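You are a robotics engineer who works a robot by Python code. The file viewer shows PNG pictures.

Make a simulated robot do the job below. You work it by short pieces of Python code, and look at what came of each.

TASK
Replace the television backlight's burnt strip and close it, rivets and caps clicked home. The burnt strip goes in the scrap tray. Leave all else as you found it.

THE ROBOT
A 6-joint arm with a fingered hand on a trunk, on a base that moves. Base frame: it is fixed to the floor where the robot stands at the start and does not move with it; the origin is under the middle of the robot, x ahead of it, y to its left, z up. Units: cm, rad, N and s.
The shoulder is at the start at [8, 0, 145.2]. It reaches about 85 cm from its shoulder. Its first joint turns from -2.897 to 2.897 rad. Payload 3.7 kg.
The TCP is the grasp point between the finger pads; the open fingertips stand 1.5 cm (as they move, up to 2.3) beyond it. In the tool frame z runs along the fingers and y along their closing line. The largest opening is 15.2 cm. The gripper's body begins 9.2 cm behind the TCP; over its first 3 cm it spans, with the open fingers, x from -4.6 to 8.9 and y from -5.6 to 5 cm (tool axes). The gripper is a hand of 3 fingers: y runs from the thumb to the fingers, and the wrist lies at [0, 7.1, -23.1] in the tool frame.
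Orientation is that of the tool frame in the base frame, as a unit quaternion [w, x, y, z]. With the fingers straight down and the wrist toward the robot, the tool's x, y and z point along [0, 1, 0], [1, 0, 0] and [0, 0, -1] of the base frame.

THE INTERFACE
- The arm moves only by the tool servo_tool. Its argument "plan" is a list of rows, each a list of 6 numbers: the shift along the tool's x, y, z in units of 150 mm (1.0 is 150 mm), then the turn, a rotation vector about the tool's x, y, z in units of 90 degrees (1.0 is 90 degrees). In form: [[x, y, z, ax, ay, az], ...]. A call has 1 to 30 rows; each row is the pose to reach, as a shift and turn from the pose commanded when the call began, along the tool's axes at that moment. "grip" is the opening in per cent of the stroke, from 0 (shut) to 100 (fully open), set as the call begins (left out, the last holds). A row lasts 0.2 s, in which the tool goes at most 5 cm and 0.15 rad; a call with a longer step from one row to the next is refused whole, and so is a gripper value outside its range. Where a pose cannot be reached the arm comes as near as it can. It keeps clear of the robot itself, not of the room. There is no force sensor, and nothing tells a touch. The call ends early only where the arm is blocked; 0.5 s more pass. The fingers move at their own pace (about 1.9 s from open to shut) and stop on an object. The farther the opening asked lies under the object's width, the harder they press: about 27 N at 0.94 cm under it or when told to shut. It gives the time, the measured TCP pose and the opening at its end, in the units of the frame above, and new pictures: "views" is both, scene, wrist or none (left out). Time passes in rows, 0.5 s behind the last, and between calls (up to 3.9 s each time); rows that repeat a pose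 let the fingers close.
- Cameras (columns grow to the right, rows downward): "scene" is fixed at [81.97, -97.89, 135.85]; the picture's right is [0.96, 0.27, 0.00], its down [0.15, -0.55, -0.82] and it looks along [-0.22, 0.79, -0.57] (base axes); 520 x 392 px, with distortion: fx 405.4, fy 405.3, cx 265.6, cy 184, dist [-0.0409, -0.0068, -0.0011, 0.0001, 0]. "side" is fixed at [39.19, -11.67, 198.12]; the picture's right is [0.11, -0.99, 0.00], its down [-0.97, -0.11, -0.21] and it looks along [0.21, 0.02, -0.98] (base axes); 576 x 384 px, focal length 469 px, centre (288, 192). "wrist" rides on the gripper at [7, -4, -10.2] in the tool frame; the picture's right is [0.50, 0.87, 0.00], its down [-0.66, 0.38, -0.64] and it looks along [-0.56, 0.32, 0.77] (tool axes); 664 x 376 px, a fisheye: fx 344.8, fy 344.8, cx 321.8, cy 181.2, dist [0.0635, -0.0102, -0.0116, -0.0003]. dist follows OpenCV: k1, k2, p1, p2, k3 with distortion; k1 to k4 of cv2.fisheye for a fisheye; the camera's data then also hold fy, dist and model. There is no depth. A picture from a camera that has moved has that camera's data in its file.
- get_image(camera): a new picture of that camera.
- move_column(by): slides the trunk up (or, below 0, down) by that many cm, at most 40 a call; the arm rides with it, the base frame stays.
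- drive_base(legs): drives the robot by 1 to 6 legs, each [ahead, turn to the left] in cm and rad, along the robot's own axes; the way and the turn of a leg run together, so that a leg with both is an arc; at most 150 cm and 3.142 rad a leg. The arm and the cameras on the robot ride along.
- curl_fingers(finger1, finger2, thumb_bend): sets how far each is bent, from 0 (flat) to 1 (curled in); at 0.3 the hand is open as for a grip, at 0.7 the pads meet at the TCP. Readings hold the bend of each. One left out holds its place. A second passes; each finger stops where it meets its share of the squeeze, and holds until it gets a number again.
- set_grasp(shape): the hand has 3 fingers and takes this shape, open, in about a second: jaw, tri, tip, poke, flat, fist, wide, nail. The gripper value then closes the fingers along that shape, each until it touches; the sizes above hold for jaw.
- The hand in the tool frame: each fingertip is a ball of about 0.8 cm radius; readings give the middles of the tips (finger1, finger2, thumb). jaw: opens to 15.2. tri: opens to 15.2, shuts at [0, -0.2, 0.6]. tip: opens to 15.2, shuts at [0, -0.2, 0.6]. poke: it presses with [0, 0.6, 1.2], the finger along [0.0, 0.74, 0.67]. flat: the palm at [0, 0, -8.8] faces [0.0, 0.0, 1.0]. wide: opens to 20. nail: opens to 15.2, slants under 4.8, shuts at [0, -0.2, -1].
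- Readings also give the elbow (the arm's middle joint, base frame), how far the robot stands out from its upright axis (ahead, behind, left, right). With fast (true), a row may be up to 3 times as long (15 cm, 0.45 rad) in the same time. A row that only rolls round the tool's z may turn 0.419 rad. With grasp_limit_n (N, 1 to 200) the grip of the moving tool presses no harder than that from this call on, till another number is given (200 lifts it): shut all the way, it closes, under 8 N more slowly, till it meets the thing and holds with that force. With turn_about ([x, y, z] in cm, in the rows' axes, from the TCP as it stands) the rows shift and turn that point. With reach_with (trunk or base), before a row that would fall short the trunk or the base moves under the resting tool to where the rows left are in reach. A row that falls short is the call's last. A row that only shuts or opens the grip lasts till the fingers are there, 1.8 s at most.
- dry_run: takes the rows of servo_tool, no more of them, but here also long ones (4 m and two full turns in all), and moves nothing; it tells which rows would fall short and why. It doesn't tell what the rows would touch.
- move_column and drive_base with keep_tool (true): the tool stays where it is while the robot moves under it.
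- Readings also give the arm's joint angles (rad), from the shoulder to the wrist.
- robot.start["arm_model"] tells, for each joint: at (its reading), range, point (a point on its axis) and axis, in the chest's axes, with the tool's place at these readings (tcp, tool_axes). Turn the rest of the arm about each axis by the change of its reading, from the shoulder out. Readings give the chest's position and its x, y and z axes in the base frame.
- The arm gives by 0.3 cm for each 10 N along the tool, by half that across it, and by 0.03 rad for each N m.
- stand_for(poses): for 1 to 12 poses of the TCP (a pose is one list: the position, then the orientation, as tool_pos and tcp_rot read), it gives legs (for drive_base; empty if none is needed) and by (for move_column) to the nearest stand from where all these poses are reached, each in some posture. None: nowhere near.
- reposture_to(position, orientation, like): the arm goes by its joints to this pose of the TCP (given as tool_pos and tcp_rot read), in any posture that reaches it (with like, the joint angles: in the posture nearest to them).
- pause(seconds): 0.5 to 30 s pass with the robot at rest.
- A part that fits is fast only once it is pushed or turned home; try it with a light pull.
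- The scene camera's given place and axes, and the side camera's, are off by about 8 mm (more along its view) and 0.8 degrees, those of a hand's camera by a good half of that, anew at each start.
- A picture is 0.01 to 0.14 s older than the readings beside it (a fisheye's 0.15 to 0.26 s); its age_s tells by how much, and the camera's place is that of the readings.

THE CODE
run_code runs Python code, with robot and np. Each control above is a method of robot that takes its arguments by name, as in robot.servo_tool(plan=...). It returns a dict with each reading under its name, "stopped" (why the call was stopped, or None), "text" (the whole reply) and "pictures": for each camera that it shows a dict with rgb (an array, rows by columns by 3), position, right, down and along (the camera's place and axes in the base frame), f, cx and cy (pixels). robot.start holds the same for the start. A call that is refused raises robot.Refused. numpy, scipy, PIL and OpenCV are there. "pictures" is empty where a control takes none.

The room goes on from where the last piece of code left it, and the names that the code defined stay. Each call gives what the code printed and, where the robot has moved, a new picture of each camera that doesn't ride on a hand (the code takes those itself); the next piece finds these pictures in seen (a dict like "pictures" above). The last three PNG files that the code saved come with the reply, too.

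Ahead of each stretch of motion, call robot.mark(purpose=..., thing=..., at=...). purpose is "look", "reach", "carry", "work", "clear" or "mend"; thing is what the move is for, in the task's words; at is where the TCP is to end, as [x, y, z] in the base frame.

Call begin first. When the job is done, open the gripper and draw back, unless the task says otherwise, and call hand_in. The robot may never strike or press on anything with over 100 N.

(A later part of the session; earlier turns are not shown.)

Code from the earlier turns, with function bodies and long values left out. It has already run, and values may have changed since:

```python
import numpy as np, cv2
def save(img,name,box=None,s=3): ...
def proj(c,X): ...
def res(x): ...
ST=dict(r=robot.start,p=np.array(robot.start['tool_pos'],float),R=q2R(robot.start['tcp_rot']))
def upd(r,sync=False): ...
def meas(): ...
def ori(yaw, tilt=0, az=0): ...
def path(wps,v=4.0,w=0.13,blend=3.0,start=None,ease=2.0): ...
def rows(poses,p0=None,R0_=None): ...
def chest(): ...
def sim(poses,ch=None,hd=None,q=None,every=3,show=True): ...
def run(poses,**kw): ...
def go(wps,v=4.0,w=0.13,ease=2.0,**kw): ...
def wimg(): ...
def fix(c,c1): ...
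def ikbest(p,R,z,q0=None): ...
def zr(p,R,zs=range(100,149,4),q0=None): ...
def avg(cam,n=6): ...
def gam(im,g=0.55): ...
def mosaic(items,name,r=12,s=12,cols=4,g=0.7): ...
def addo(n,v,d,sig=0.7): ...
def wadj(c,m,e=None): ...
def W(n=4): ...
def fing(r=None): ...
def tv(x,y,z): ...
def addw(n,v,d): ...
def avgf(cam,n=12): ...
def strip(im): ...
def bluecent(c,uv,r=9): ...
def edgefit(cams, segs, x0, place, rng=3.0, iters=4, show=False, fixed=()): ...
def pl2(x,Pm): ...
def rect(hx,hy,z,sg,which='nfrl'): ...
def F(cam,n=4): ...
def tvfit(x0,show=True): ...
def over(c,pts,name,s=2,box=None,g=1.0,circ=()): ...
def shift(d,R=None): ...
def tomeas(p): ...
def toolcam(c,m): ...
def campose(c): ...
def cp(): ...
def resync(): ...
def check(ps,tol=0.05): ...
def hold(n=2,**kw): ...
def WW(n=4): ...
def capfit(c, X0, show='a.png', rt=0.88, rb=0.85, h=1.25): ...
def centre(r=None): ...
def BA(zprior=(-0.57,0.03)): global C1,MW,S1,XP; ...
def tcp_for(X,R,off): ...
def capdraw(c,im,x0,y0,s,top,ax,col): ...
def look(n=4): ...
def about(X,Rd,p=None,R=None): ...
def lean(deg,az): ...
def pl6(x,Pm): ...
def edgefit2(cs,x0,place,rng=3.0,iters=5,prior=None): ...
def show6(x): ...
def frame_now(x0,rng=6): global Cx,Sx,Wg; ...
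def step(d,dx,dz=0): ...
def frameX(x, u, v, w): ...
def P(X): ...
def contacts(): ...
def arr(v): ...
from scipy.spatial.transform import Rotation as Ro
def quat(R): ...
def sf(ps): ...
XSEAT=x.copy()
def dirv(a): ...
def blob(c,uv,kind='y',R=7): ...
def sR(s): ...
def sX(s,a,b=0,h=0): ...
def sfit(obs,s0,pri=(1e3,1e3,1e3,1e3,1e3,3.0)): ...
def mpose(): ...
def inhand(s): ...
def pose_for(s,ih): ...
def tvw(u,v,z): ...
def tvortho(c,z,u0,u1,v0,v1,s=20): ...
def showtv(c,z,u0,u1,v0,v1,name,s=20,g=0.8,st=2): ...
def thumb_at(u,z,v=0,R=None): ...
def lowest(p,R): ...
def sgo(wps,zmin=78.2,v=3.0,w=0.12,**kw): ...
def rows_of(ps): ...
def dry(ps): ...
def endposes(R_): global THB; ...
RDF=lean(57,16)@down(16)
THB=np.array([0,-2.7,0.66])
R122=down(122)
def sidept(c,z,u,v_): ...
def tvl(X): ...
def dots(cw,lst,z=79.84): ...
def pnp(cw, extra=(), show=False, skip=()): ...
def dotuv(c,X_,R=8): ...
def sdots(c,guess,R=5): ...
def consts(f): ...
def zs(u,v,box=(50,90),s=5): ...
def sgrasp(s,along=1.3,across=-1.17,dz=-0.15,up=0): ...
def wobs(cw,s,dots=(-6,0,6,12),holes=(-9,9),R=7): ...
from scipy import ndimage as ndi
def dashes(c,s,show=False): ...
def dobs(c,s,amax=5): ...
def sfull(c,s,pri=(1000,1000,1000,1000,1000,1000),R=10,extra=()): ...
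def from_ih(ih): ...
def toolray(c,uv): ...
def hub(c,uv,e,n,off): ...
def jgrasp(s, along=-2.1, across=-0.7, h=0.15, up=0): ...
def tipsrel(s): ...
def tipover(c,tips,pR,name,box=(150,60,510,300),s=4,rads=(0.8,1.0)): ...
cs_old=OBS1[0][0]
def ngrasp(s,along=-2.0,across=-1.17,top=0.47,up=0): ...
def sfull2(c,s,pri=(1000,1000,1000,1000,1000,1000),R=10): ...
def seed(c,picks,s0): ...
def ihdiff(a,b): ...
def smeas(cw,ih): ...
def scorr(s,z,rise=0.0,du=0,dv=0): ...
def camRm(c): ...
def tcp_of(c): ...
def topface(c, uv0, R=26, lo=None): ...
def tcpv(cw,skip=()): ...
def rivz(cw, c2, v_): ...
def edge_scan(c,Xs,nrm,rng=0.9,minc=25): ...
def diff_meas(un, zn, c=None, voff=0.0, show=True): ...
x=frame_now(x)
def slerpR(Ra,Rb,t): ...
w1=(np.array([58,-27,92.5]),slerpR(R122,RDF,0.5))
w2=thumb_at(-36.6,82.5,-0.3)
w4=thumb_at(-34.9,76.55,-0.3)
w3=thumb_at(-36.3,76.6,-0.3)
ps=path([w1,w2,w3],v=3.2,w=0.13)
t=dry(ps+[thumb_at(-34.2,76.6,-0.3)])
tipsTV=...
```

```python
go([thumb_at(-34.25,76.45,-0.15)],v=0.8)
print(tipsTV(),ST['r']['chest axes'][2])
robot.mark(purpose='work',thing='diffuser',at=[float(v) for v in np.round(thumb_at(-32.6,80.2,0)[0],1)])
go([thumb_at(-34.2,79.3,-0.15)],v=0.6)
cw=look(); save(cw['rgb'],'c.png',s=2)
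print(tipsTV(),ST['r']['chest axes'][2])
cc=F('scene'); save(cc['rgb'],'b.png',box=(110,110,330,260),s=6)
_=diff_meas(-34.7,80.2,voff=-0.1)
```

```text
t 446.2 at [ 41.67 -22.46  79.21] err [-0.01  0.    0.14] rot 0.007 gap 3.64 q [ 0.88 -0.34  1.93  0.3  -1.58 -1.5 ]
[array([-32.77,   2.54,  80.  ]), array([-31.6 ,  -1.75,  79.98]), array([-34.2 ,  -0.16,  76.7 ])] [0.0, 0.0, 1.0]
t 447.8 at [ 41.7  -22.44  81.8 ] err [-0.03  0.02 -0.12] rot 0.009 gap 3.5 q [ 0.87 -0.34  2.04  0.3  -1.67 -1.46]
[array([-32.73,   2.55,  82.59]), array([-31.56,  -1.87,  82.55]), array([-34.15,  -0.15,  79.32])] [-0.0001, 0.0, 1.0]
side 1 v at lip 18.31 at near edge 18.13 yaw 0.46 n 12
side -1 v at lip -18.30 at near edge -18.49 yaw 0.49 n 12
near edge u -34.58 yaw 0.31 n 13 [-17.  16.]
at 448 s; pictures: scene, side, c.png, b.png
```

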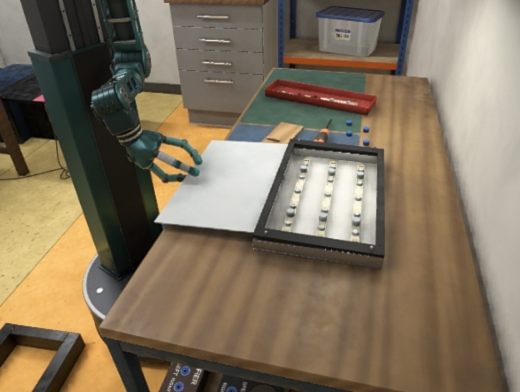

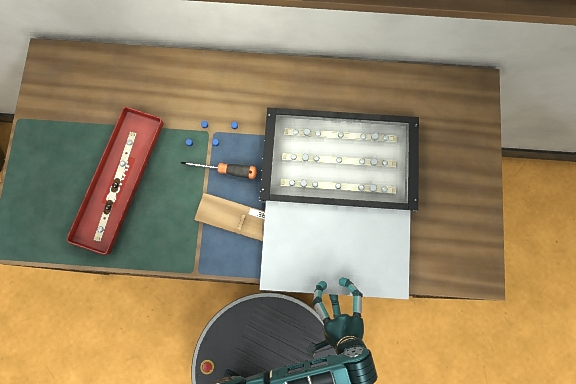

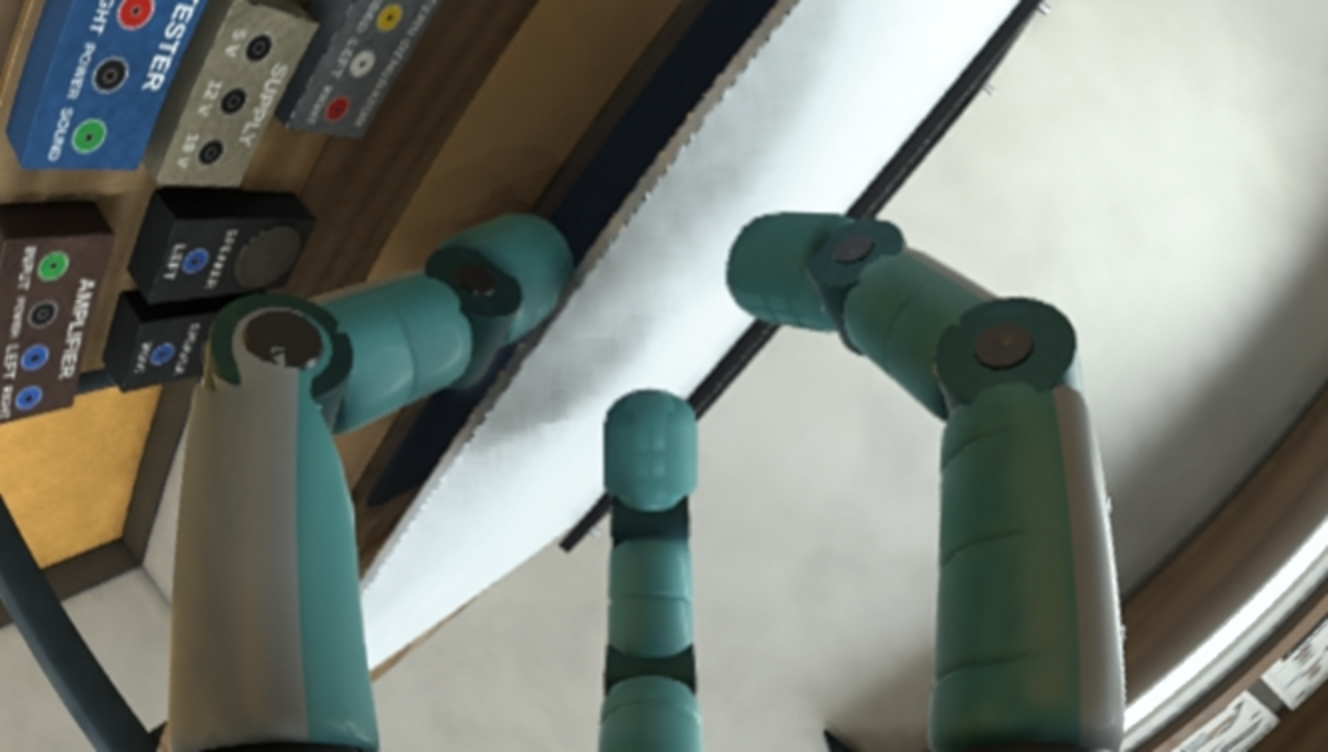

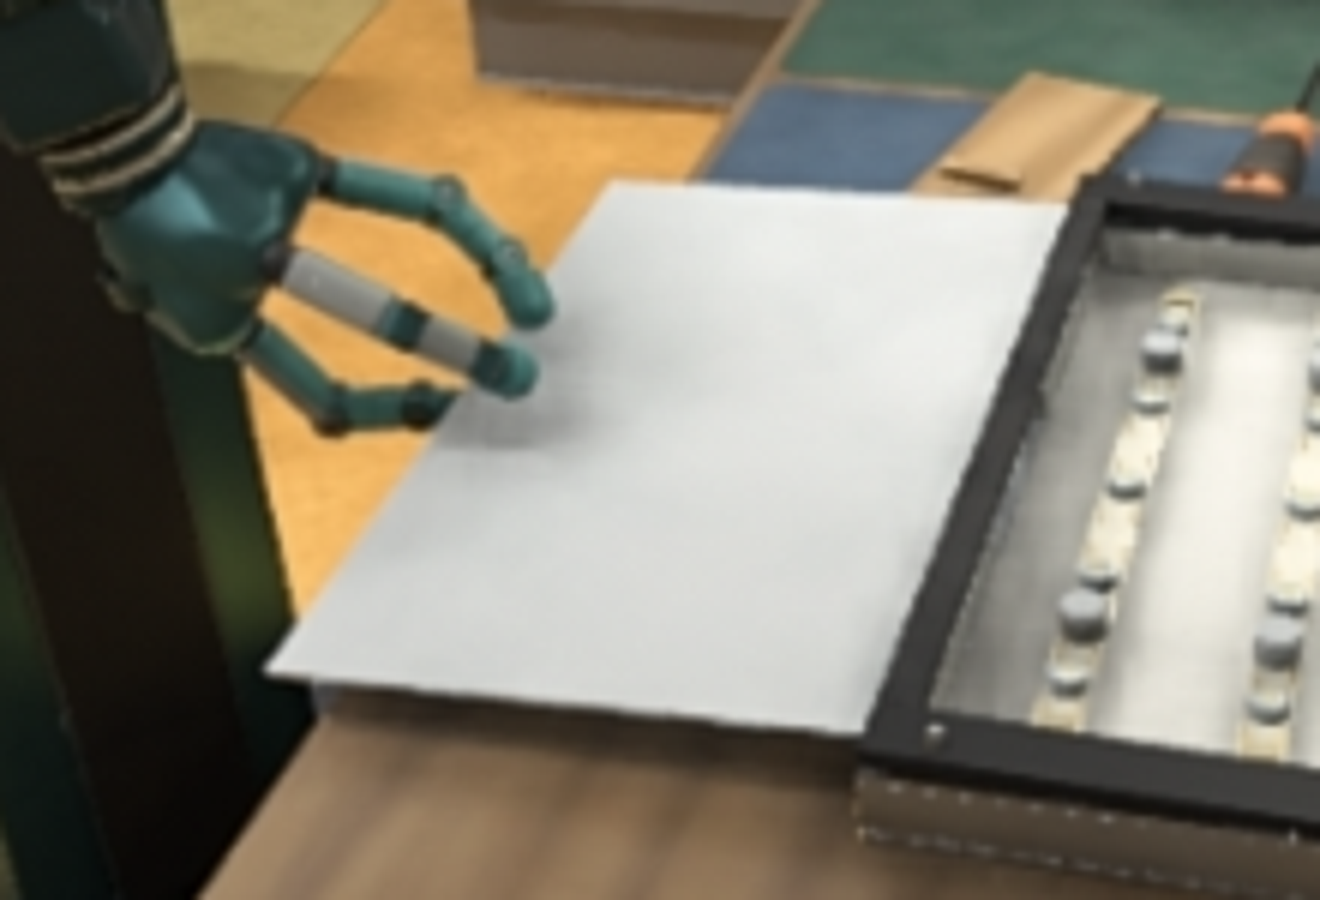

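```python
go([thumb_at(-32.2,80.6,0.0)],v=0.6)
cw=look(); save(cw['rgb'],'c.png',s=2)
print(tipsTV(),ST['r']['chest axes'][2])
cc=F('scene'); save(cc['rgb'],'b.png',box=(110,110,330,260),s=6)
def find_near(zn,lo=-36,hi=-12.6,c=None):
    c=c or F('side',4); g=c['rgb'].astype(float)[...,2]; us=np.arange(lo,hi,0.05); out=[]
    for v_ in (-15,-12,12,15):
        uv=np.array(proj(c,np.array([tvw(u,v_,zn+.25) for u in us]))).reshape(-1,2)
        val=ndi.map_coordinates(g,[uv[:,1],uv[:,0]],order=1)>170
        k=np.nonzero(ndi.binary_opening(val,iterations=6))[0]
        if len(k): out.append(us[k[0]])
    return float(np.median(out))
un=find_near(81.4); print(un); _=diff_meas(un,81.4)
```

```text
t 449.7 at [ 43.86 -22.34  83.29] err [ 0.14 -0.1   0.07] rot 0.007 gap 3.59 q [ 0.77 -0.32  2.07  0.3  -1.7  -1.34]
[array([-30.59,   2.58,  84.06]), array([-29.44,  -1.85,  84.04]), array([-32.14,  -0.13,  80.61])] [0.0, 0.0, 1.0]
-32.925000000000175
side 1 v at lip 18.25 at near edge 18.21 yaw 0.13 n 11
side -1 v at lip -18.32 at near edge -18.45 yaw 0.36 n 12
near edge u -33.00 yaw 0.38 n 11 [-16.  17.]
at 450 s; pictures: scene, side, c.png, b.png
```

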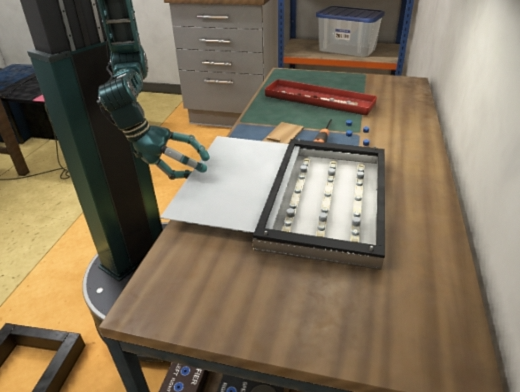

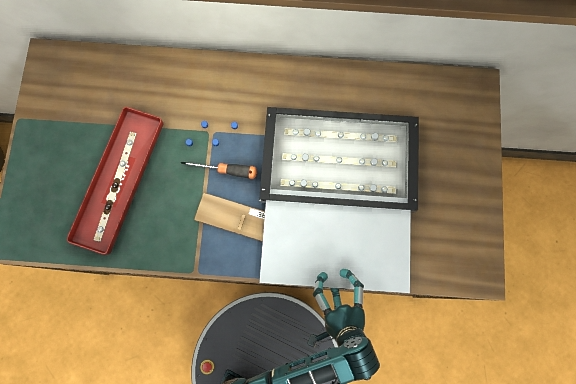

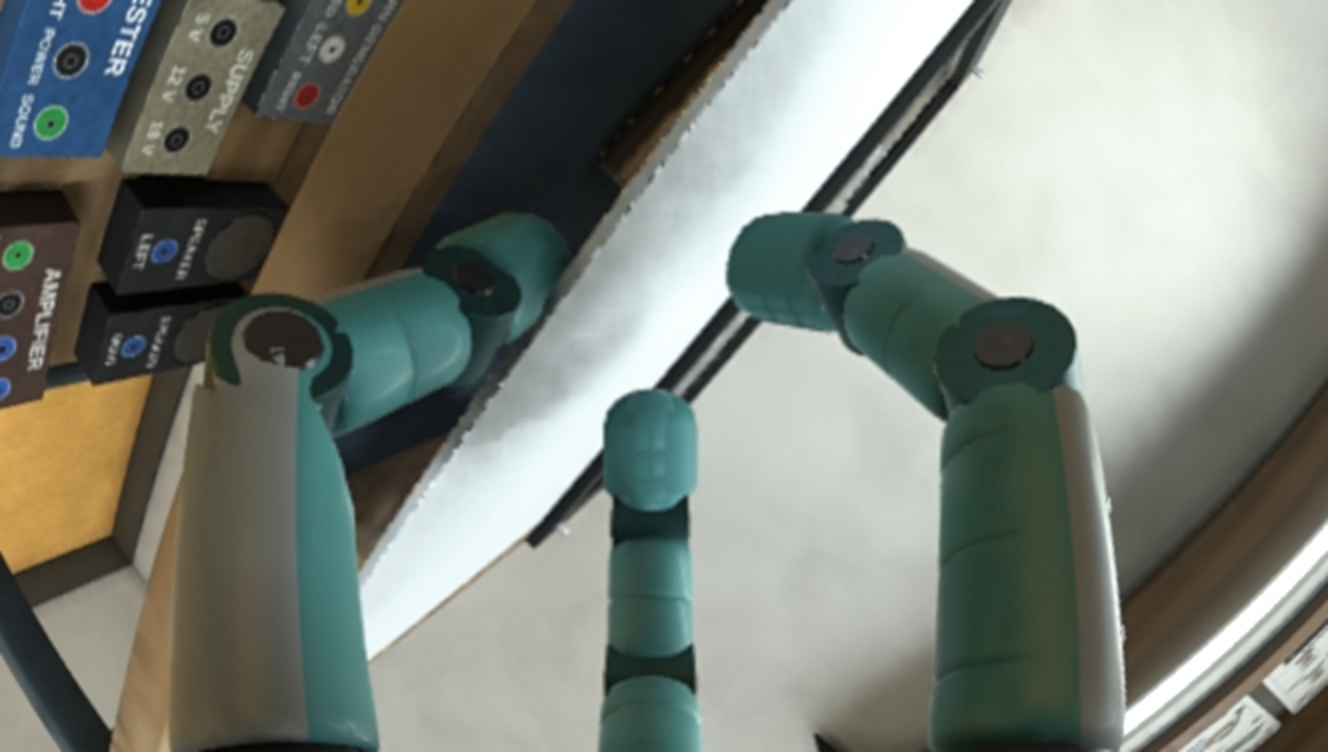

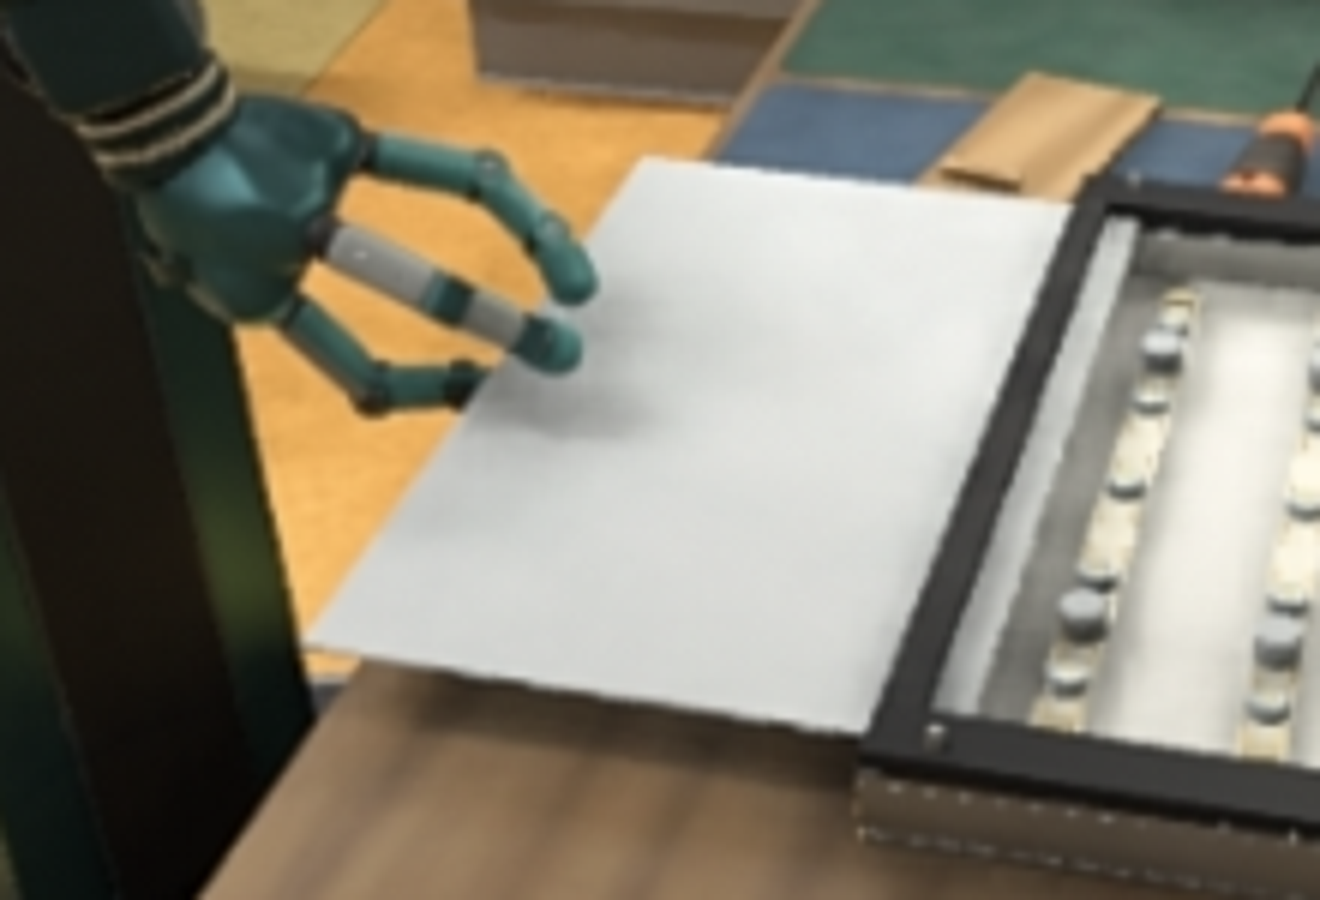

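```python
wps=[thumb_at(-31.2,81.5,0.1),thumb_at(-28.8,82.1,0.12),thumb_at(-25.5,81.55,0.12)]
ps=path(wps,v=0.7); t=dry(ps+[thumb_at(-23,81.2,0.1),thumb_at(-15,80.8,0.1),thumb_at(-10,80.7,0.1),thumb_at(-10,79.8,0.1)]); print(t)
if 'every row is in reach' in t:
    robot.mark(purpose='work',thing='diffuser',at=[float(v) for v in np.round(thumb_at(-10.5,80.7,0)[0],1)])
    go(wps,v=0.7)
    cw=look(); save(cw['rgb'],'c.png',s=2)
    print(tipsTV(),ST['r']['chest axes'][2])
    cc=F('scene'); save(cc['rgb'],'b.png',box=(160,110,400,280),s=5)
    cs=F('side'); save(cs['rgb'],'a.png',box=(240,90,440,320),s=4)
    un=find_near(82.35,c=cs); print(un); _=diff_meas(un,82.35,c=cs)
```

```text
every row is in reach
fingertips at the last pose, as now bent (base frame): [[66.4, -18.9, 83.3], [67.7, -23.2, 83.3], [65.0, -21.6, 80.0]]
t 453.0 at [ 50.45 -21.9   84.24] err [ 0.04 -0.01  0.07] rot 0.010 gap 3.6 q [ 0.5  -0.21  2.02  0.28 -1.68 -1.07]
[array([-23.99,   2.79,  85.05]), array([-22.83,  -1.63,  85.02]), array([-25.53,   0.08,  81.6 ])] [0.0001, 0.0, 1.0]
-27.100000000000506
side 1 v at lip 18.31 at near edge 18.30 yaw 0.04 n 10
side -1 v at lip -18.42 at near edge -18.42 yaw 0.01 n 12
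near edge u -27.19 yaw 0.01 n 18 [-17.  17.]
at 454 s; pictures: scene, side, c.png, b.png, a.png
```

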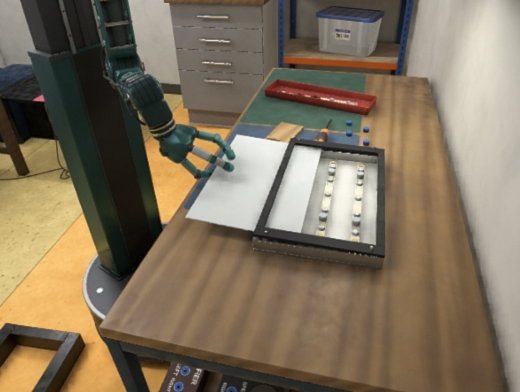

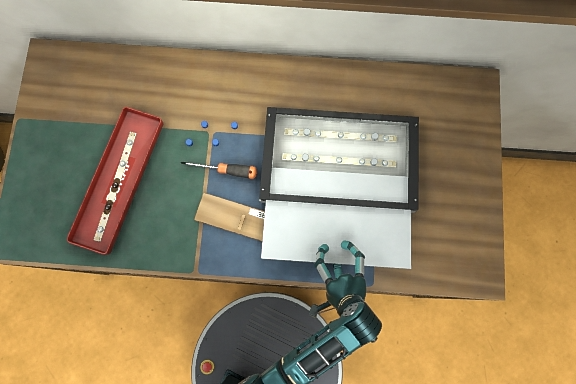

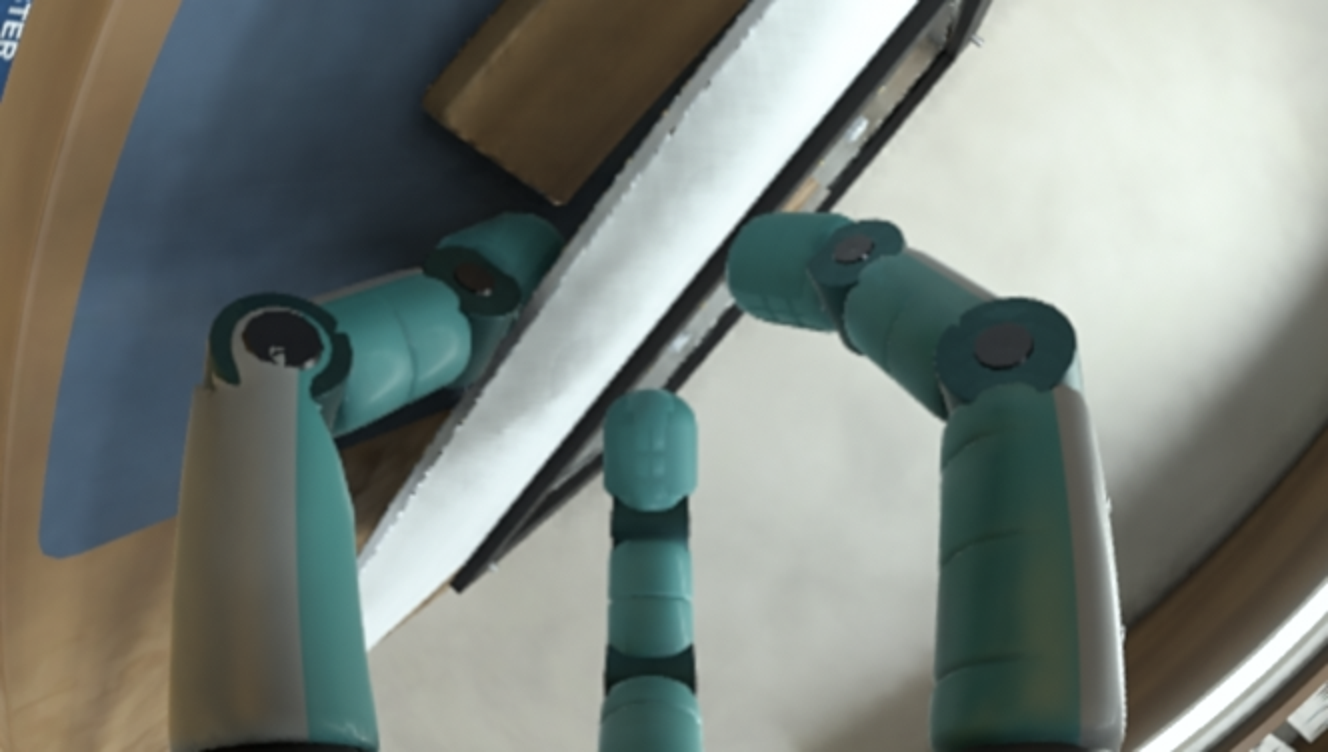

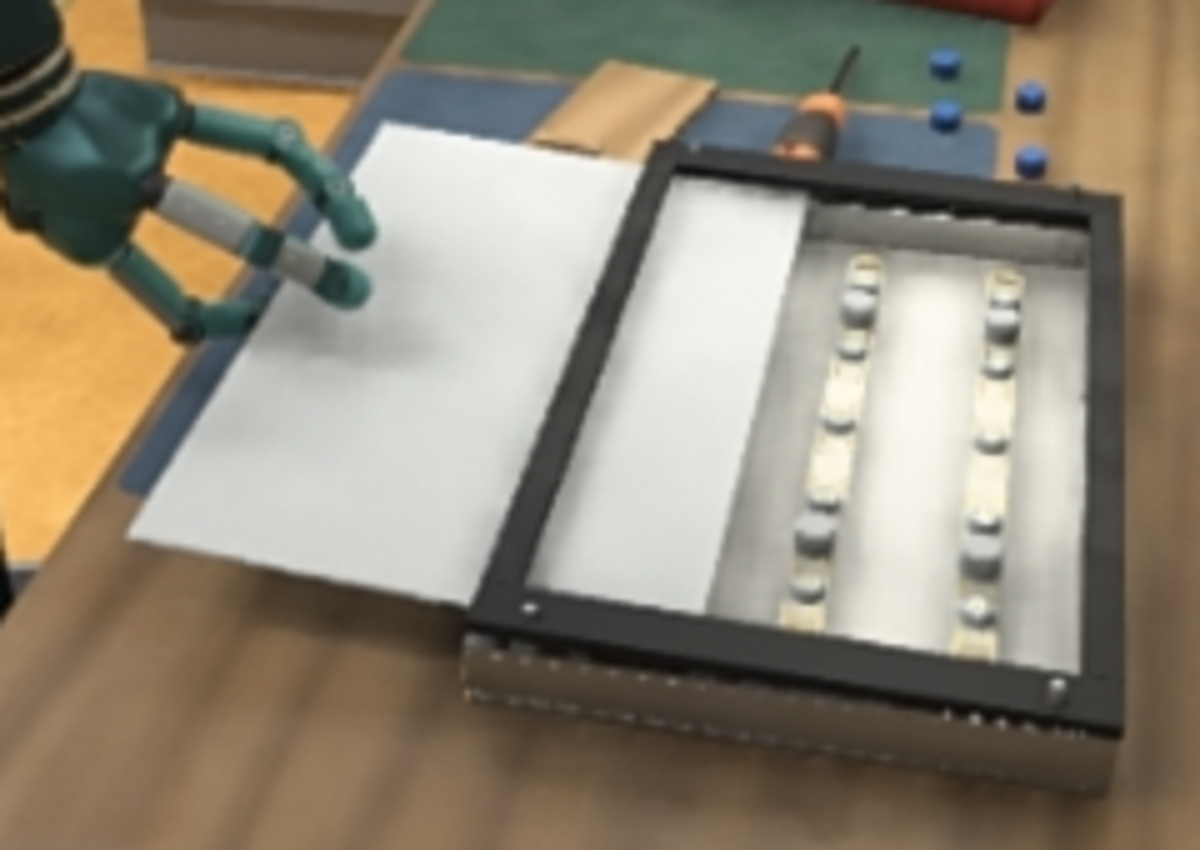

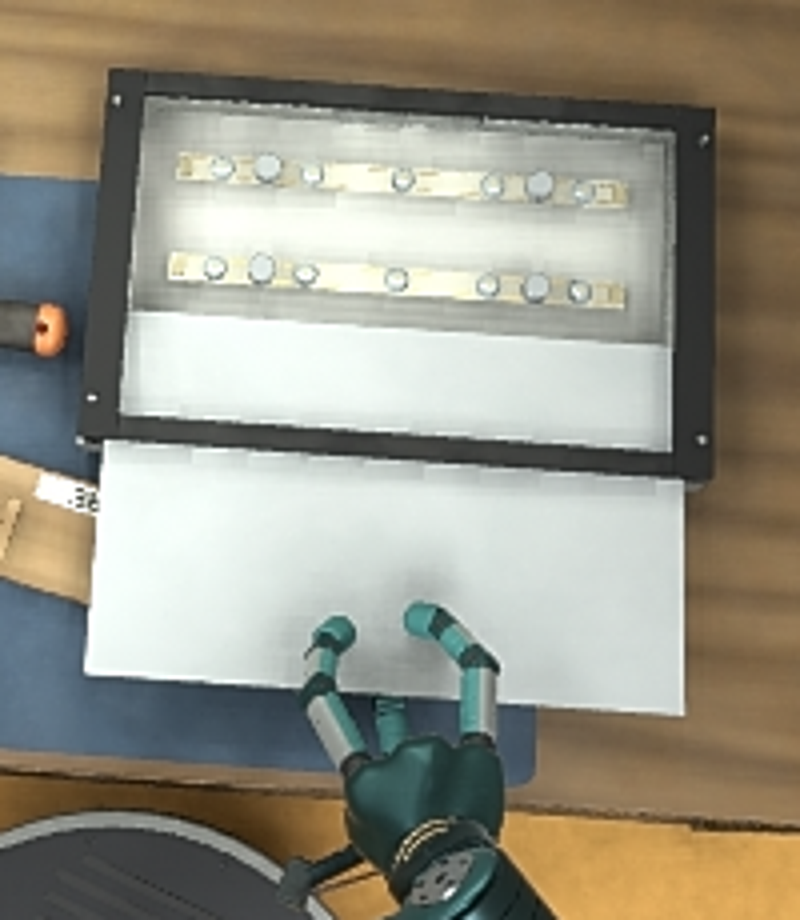

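```python
wps=[thumb_at(-22,81.2,0.14),thumb_at(-17.5,80.92,0.14),thumb_at(-14.2,80.8,0.14)]
go(wps,v=0.8)
cw=look(); save(cw['rgb'],'c.png',s=2)
print(tipsTV(),ST['r']['chest axes'][2])
cc=F('scene'); save(cc['rgb'],'b.png',box=(160,110,400,280),s=5)
cs=F('side'); save(cs['rgb'],'a.png',box=(240,90,440,320),s=4)
un=find_near(81.6,c=cs,lo=-24); print(un); _=diff_meas(un,81.6,c=cs)
```

```text
t 457.2 at [ 61.68 -21.46  83.61] err [-0.03  0.03  0.19] rot 0.010 gap 3.66 q [ 0.21  0.03  1.75  0.23 -1.58 -0.81]
[array([-12.74,   2.86,  84.42]), array([-11.59,  -1.56,  84.4 ]), array([-14.29,   0.15,  80.97])] [0.0002, -0.0001, 1.0]
-15.899999999999885
side 1 v at lip 18.36 at near edge 18.34 yaw 0.40 n 12
side -1 v at lip -18.43 at near edge -18.45 yaw 0.35 n 12
near edge u -15.94 yaw -0.07 n 17 [-17.  11.]
at 458 s; pictures: scene, side, c.png, b.png, a.png
```

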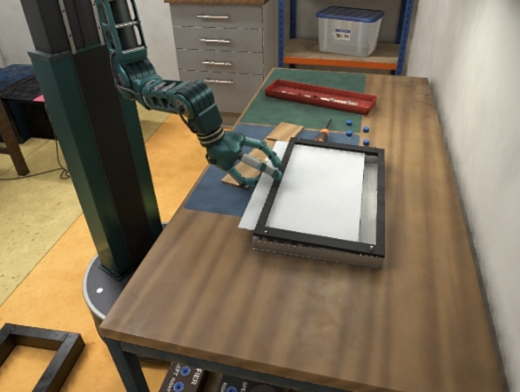

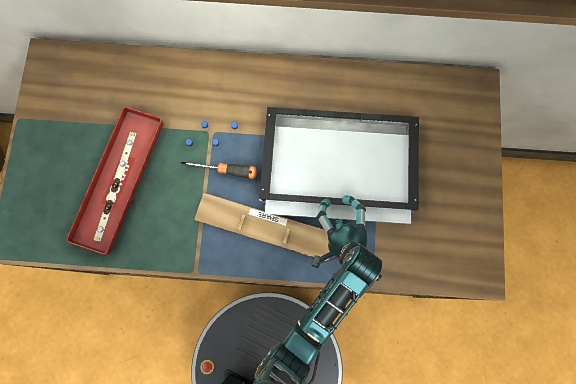

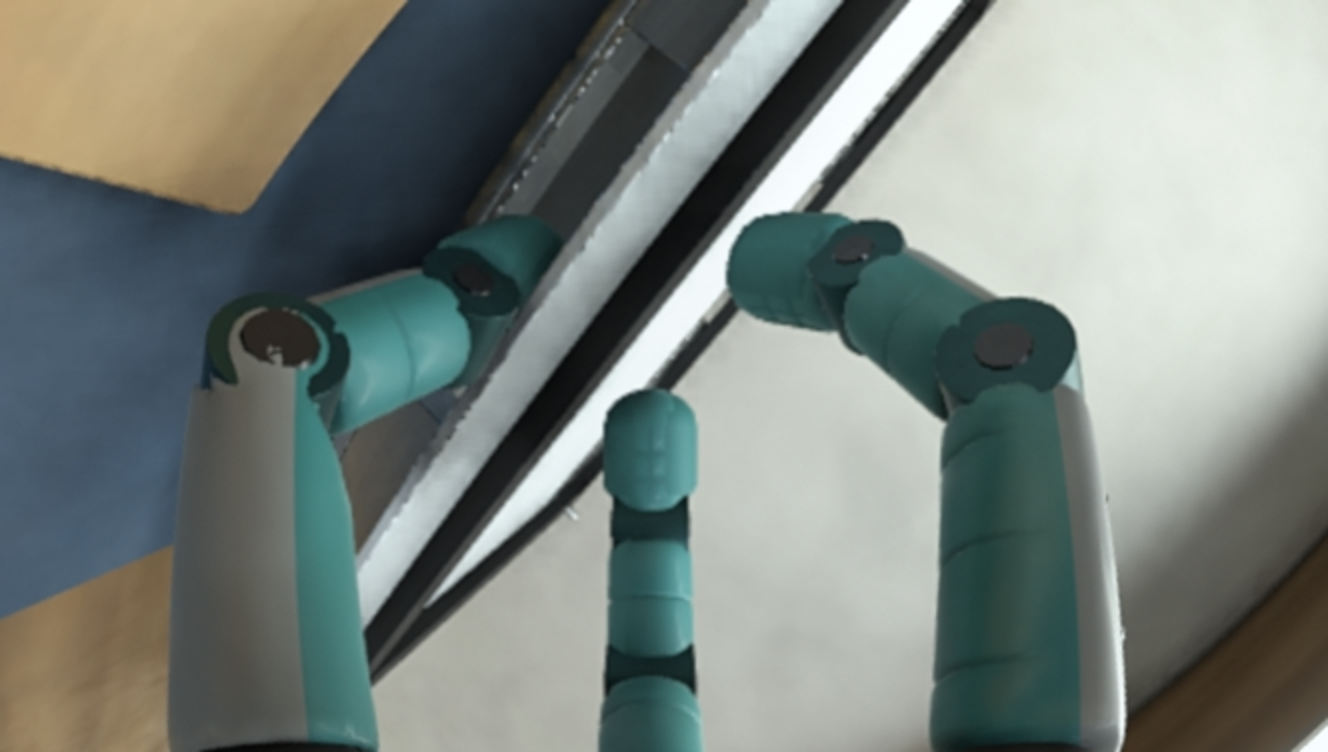

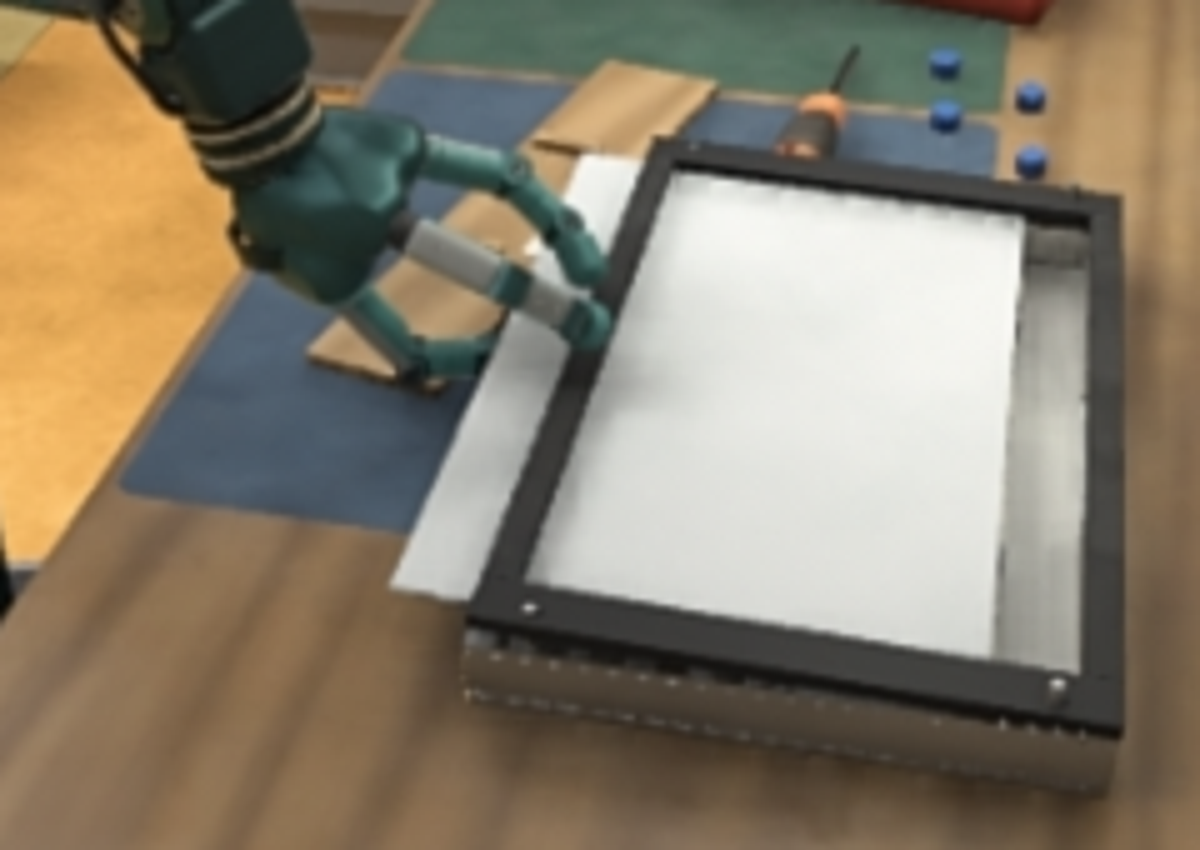

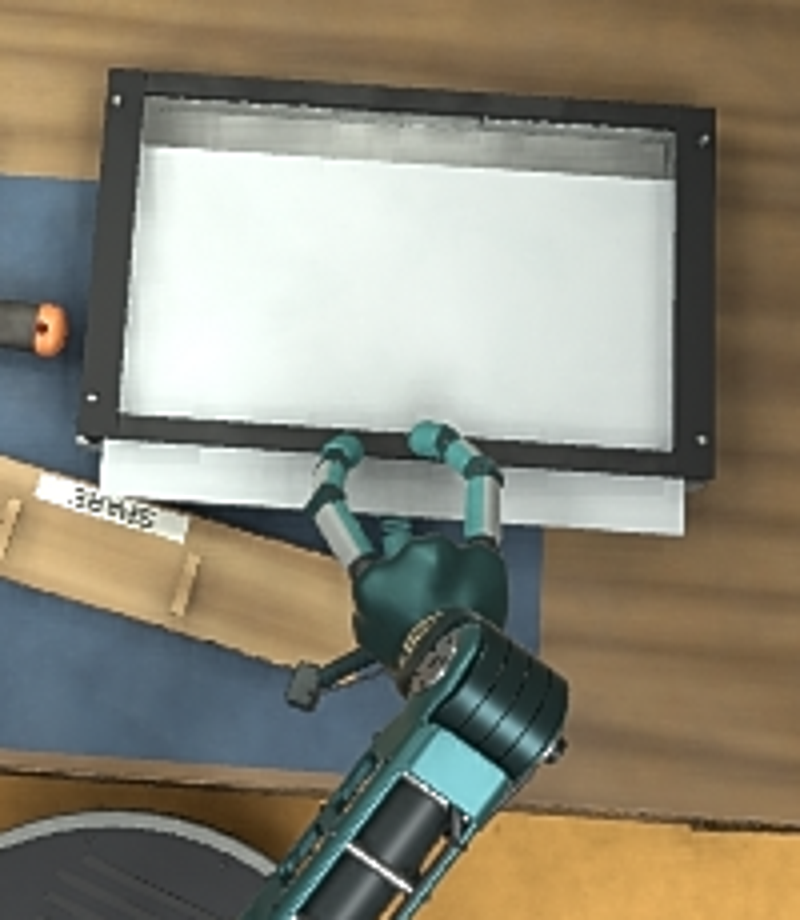

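```python
go([thumb_at(-12.0,80.65,0.14),thumb_at(-9.95,80.55,0.14)],v=0.45)
cw=look(); save(cw['rgb'],'c.png',s=2)
print(tipsTV(),ST['r']['chest axes'][2])
cc=F('scene'); save(cc['rgb'],'b.png',box=(200,110,400,280),s=6)
cs=F('side'); save(cs['rgb'],'a.png',box=(240,90,440,260),s=5)
```

```text
t 460.6 at [ 65.9  -21.34  83.21] err [-0.05 -0.    0.04] rot 0.011 gap 3.61 q [ 0.14  0.14  1.61  0.21 -1.52 -0.75]
[array([-8.51,  2.82, 84.01]), array([-7.37, -1.61, 83.99]), array([-10.07,   0.11,  80.6 ])] [0.0002, -0.0001, 1.0]
at 461 s; pictures: scene, side, c.png, b.png, a.png
```

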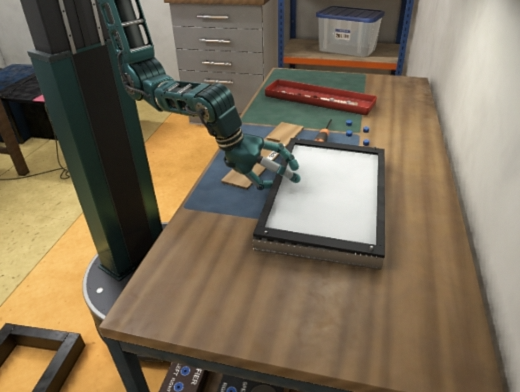

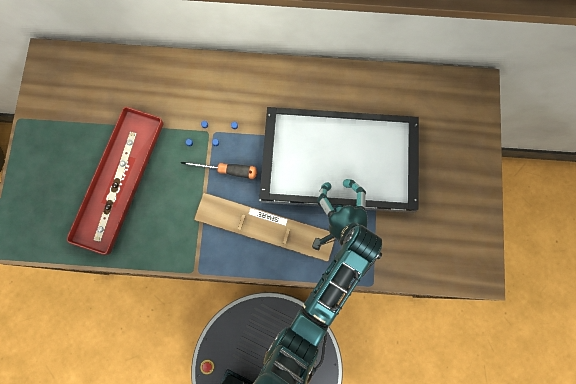

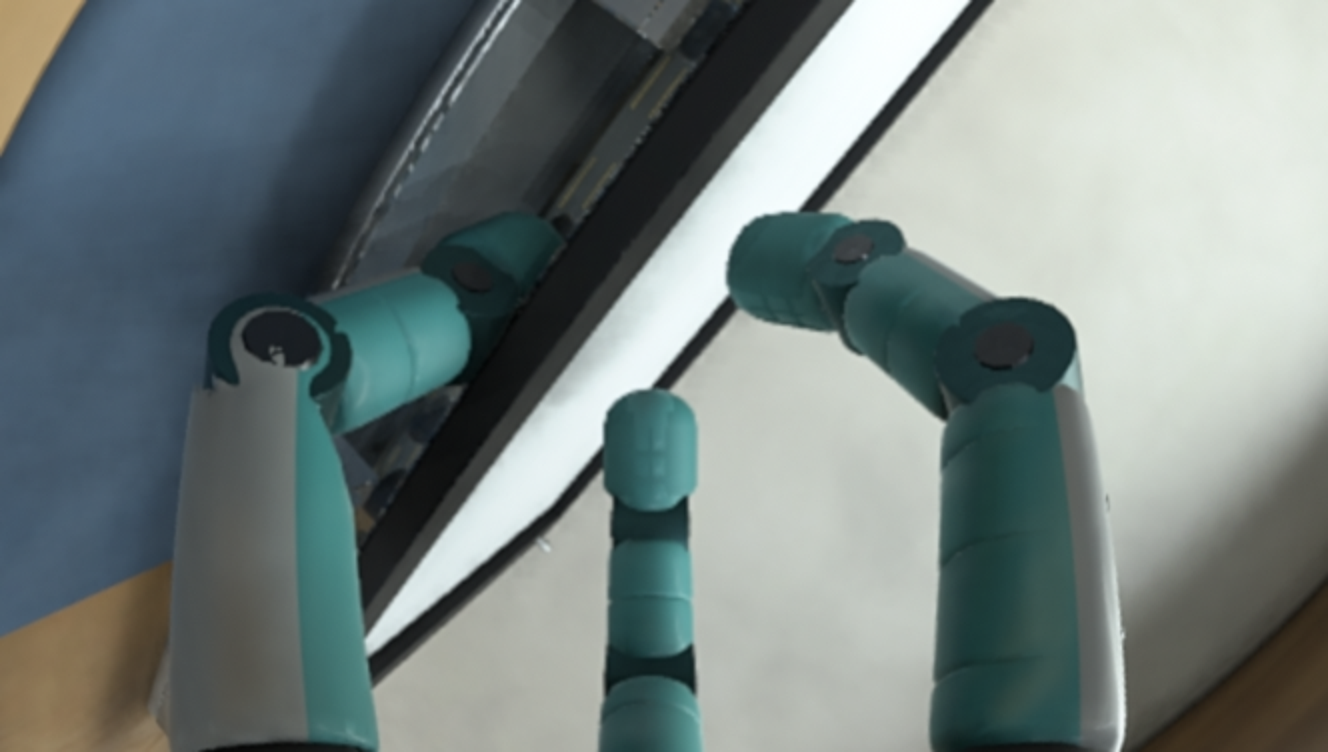

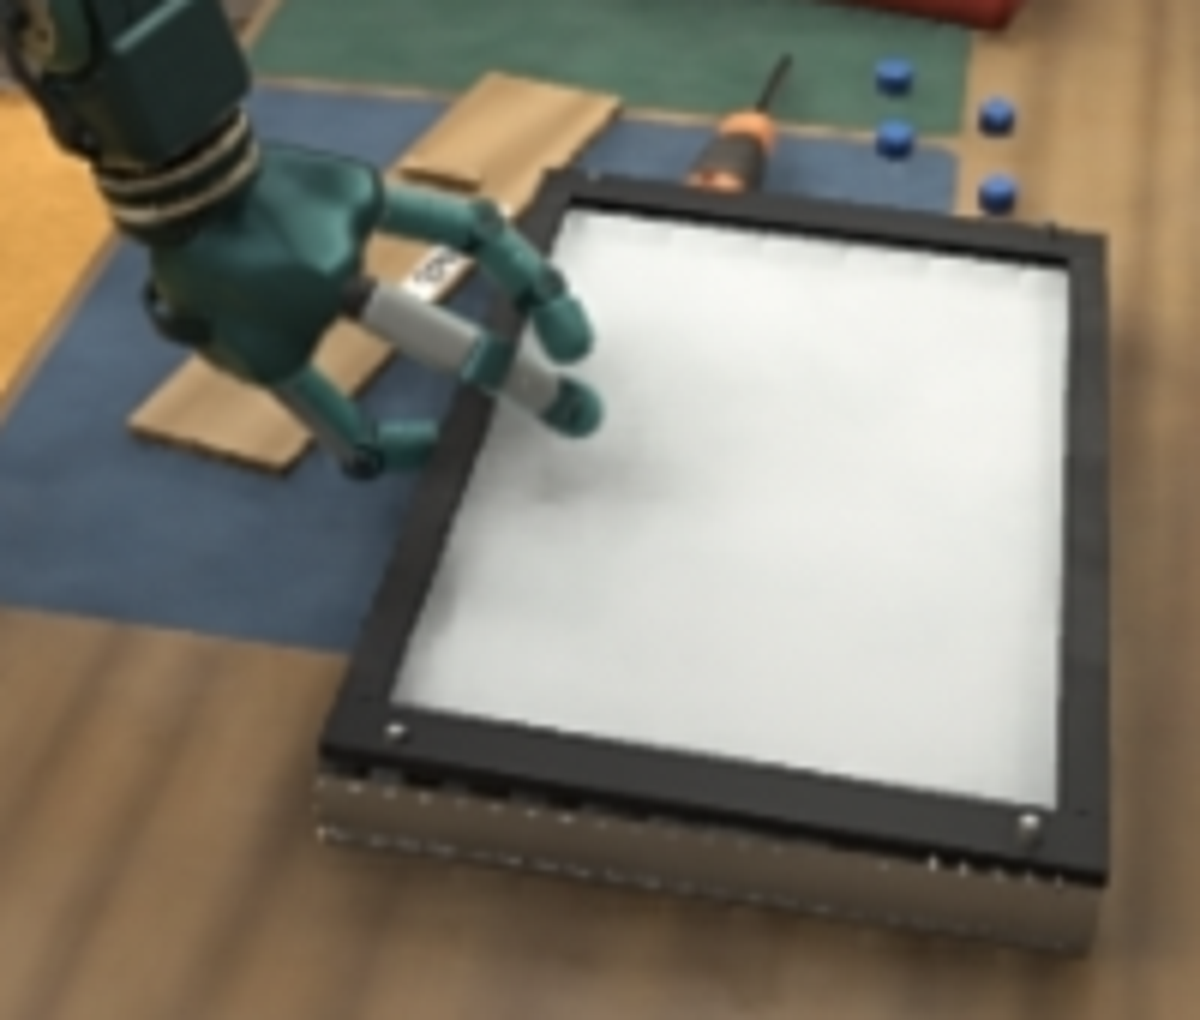

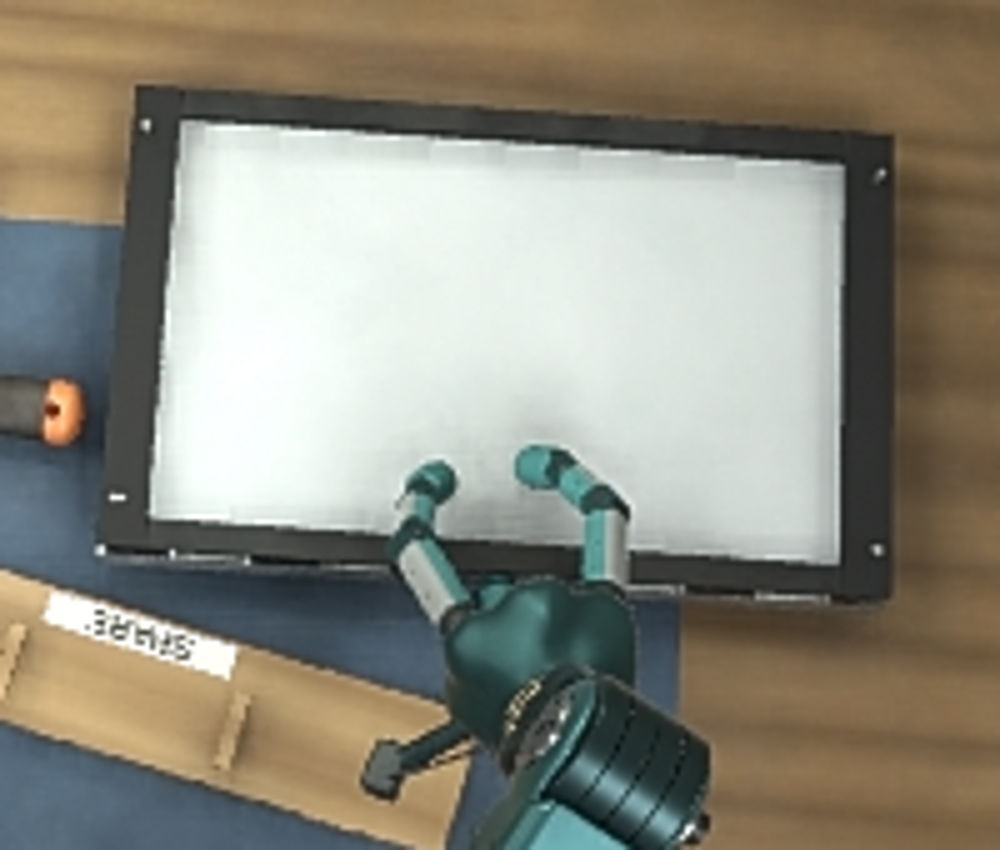

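```python
sgo([thumb_at(-9.8,80.3,0.14),thumb_at(-9.85,79.62,0.14)],v=0.3,zmin=78.15)
cw=look(); save(cw['rgb'],'c.png',s=2)
print(tipsTV(),ST['r']['chest axes'][2])
x=frame_now(x); print(XSEAT)
cc=F('scene'); save(cc['rgb'],'b.png',box=(200,110,400,280),s=6)
cs=F('side'); save(cs['rgb'],'a.png',box=(240,90,440,260),s=5)
```

```text
rows 6 lowest 78.37 end z-axis [ 0.81  0.23 -0.54]
t 462.6 at [ 66.   -21.33  82.33] err [-0.05  0.01  0.09] rot 0.010 gap 3.58 q [ 0.14  0.14  1.57  0.21 -1.49 -0.75]
[array([-8.41,  2.82, 83.12]), array([-7.27, -1.6 , 83.1 ]), array([-9.85,  0.22, 79.86])] [0.0, 0.0, 1.0]
n [288, 315] med 0.14
xy [ 75.07 -21.41] z 81.82 yaw 1.97 roll -0.08 pitch -0.23
holes [[84.41, -1.88, 81.83], [85.72, -40.25, 81.89], [64.42, -2.56, 81.75], [65.73, -40.94, 81.81]]
[ 74.91 -21.42   0.03  81.82  -0.    -0.  ]
at 464 s; pictures: scene, side, c.png, b.png, a.png
```

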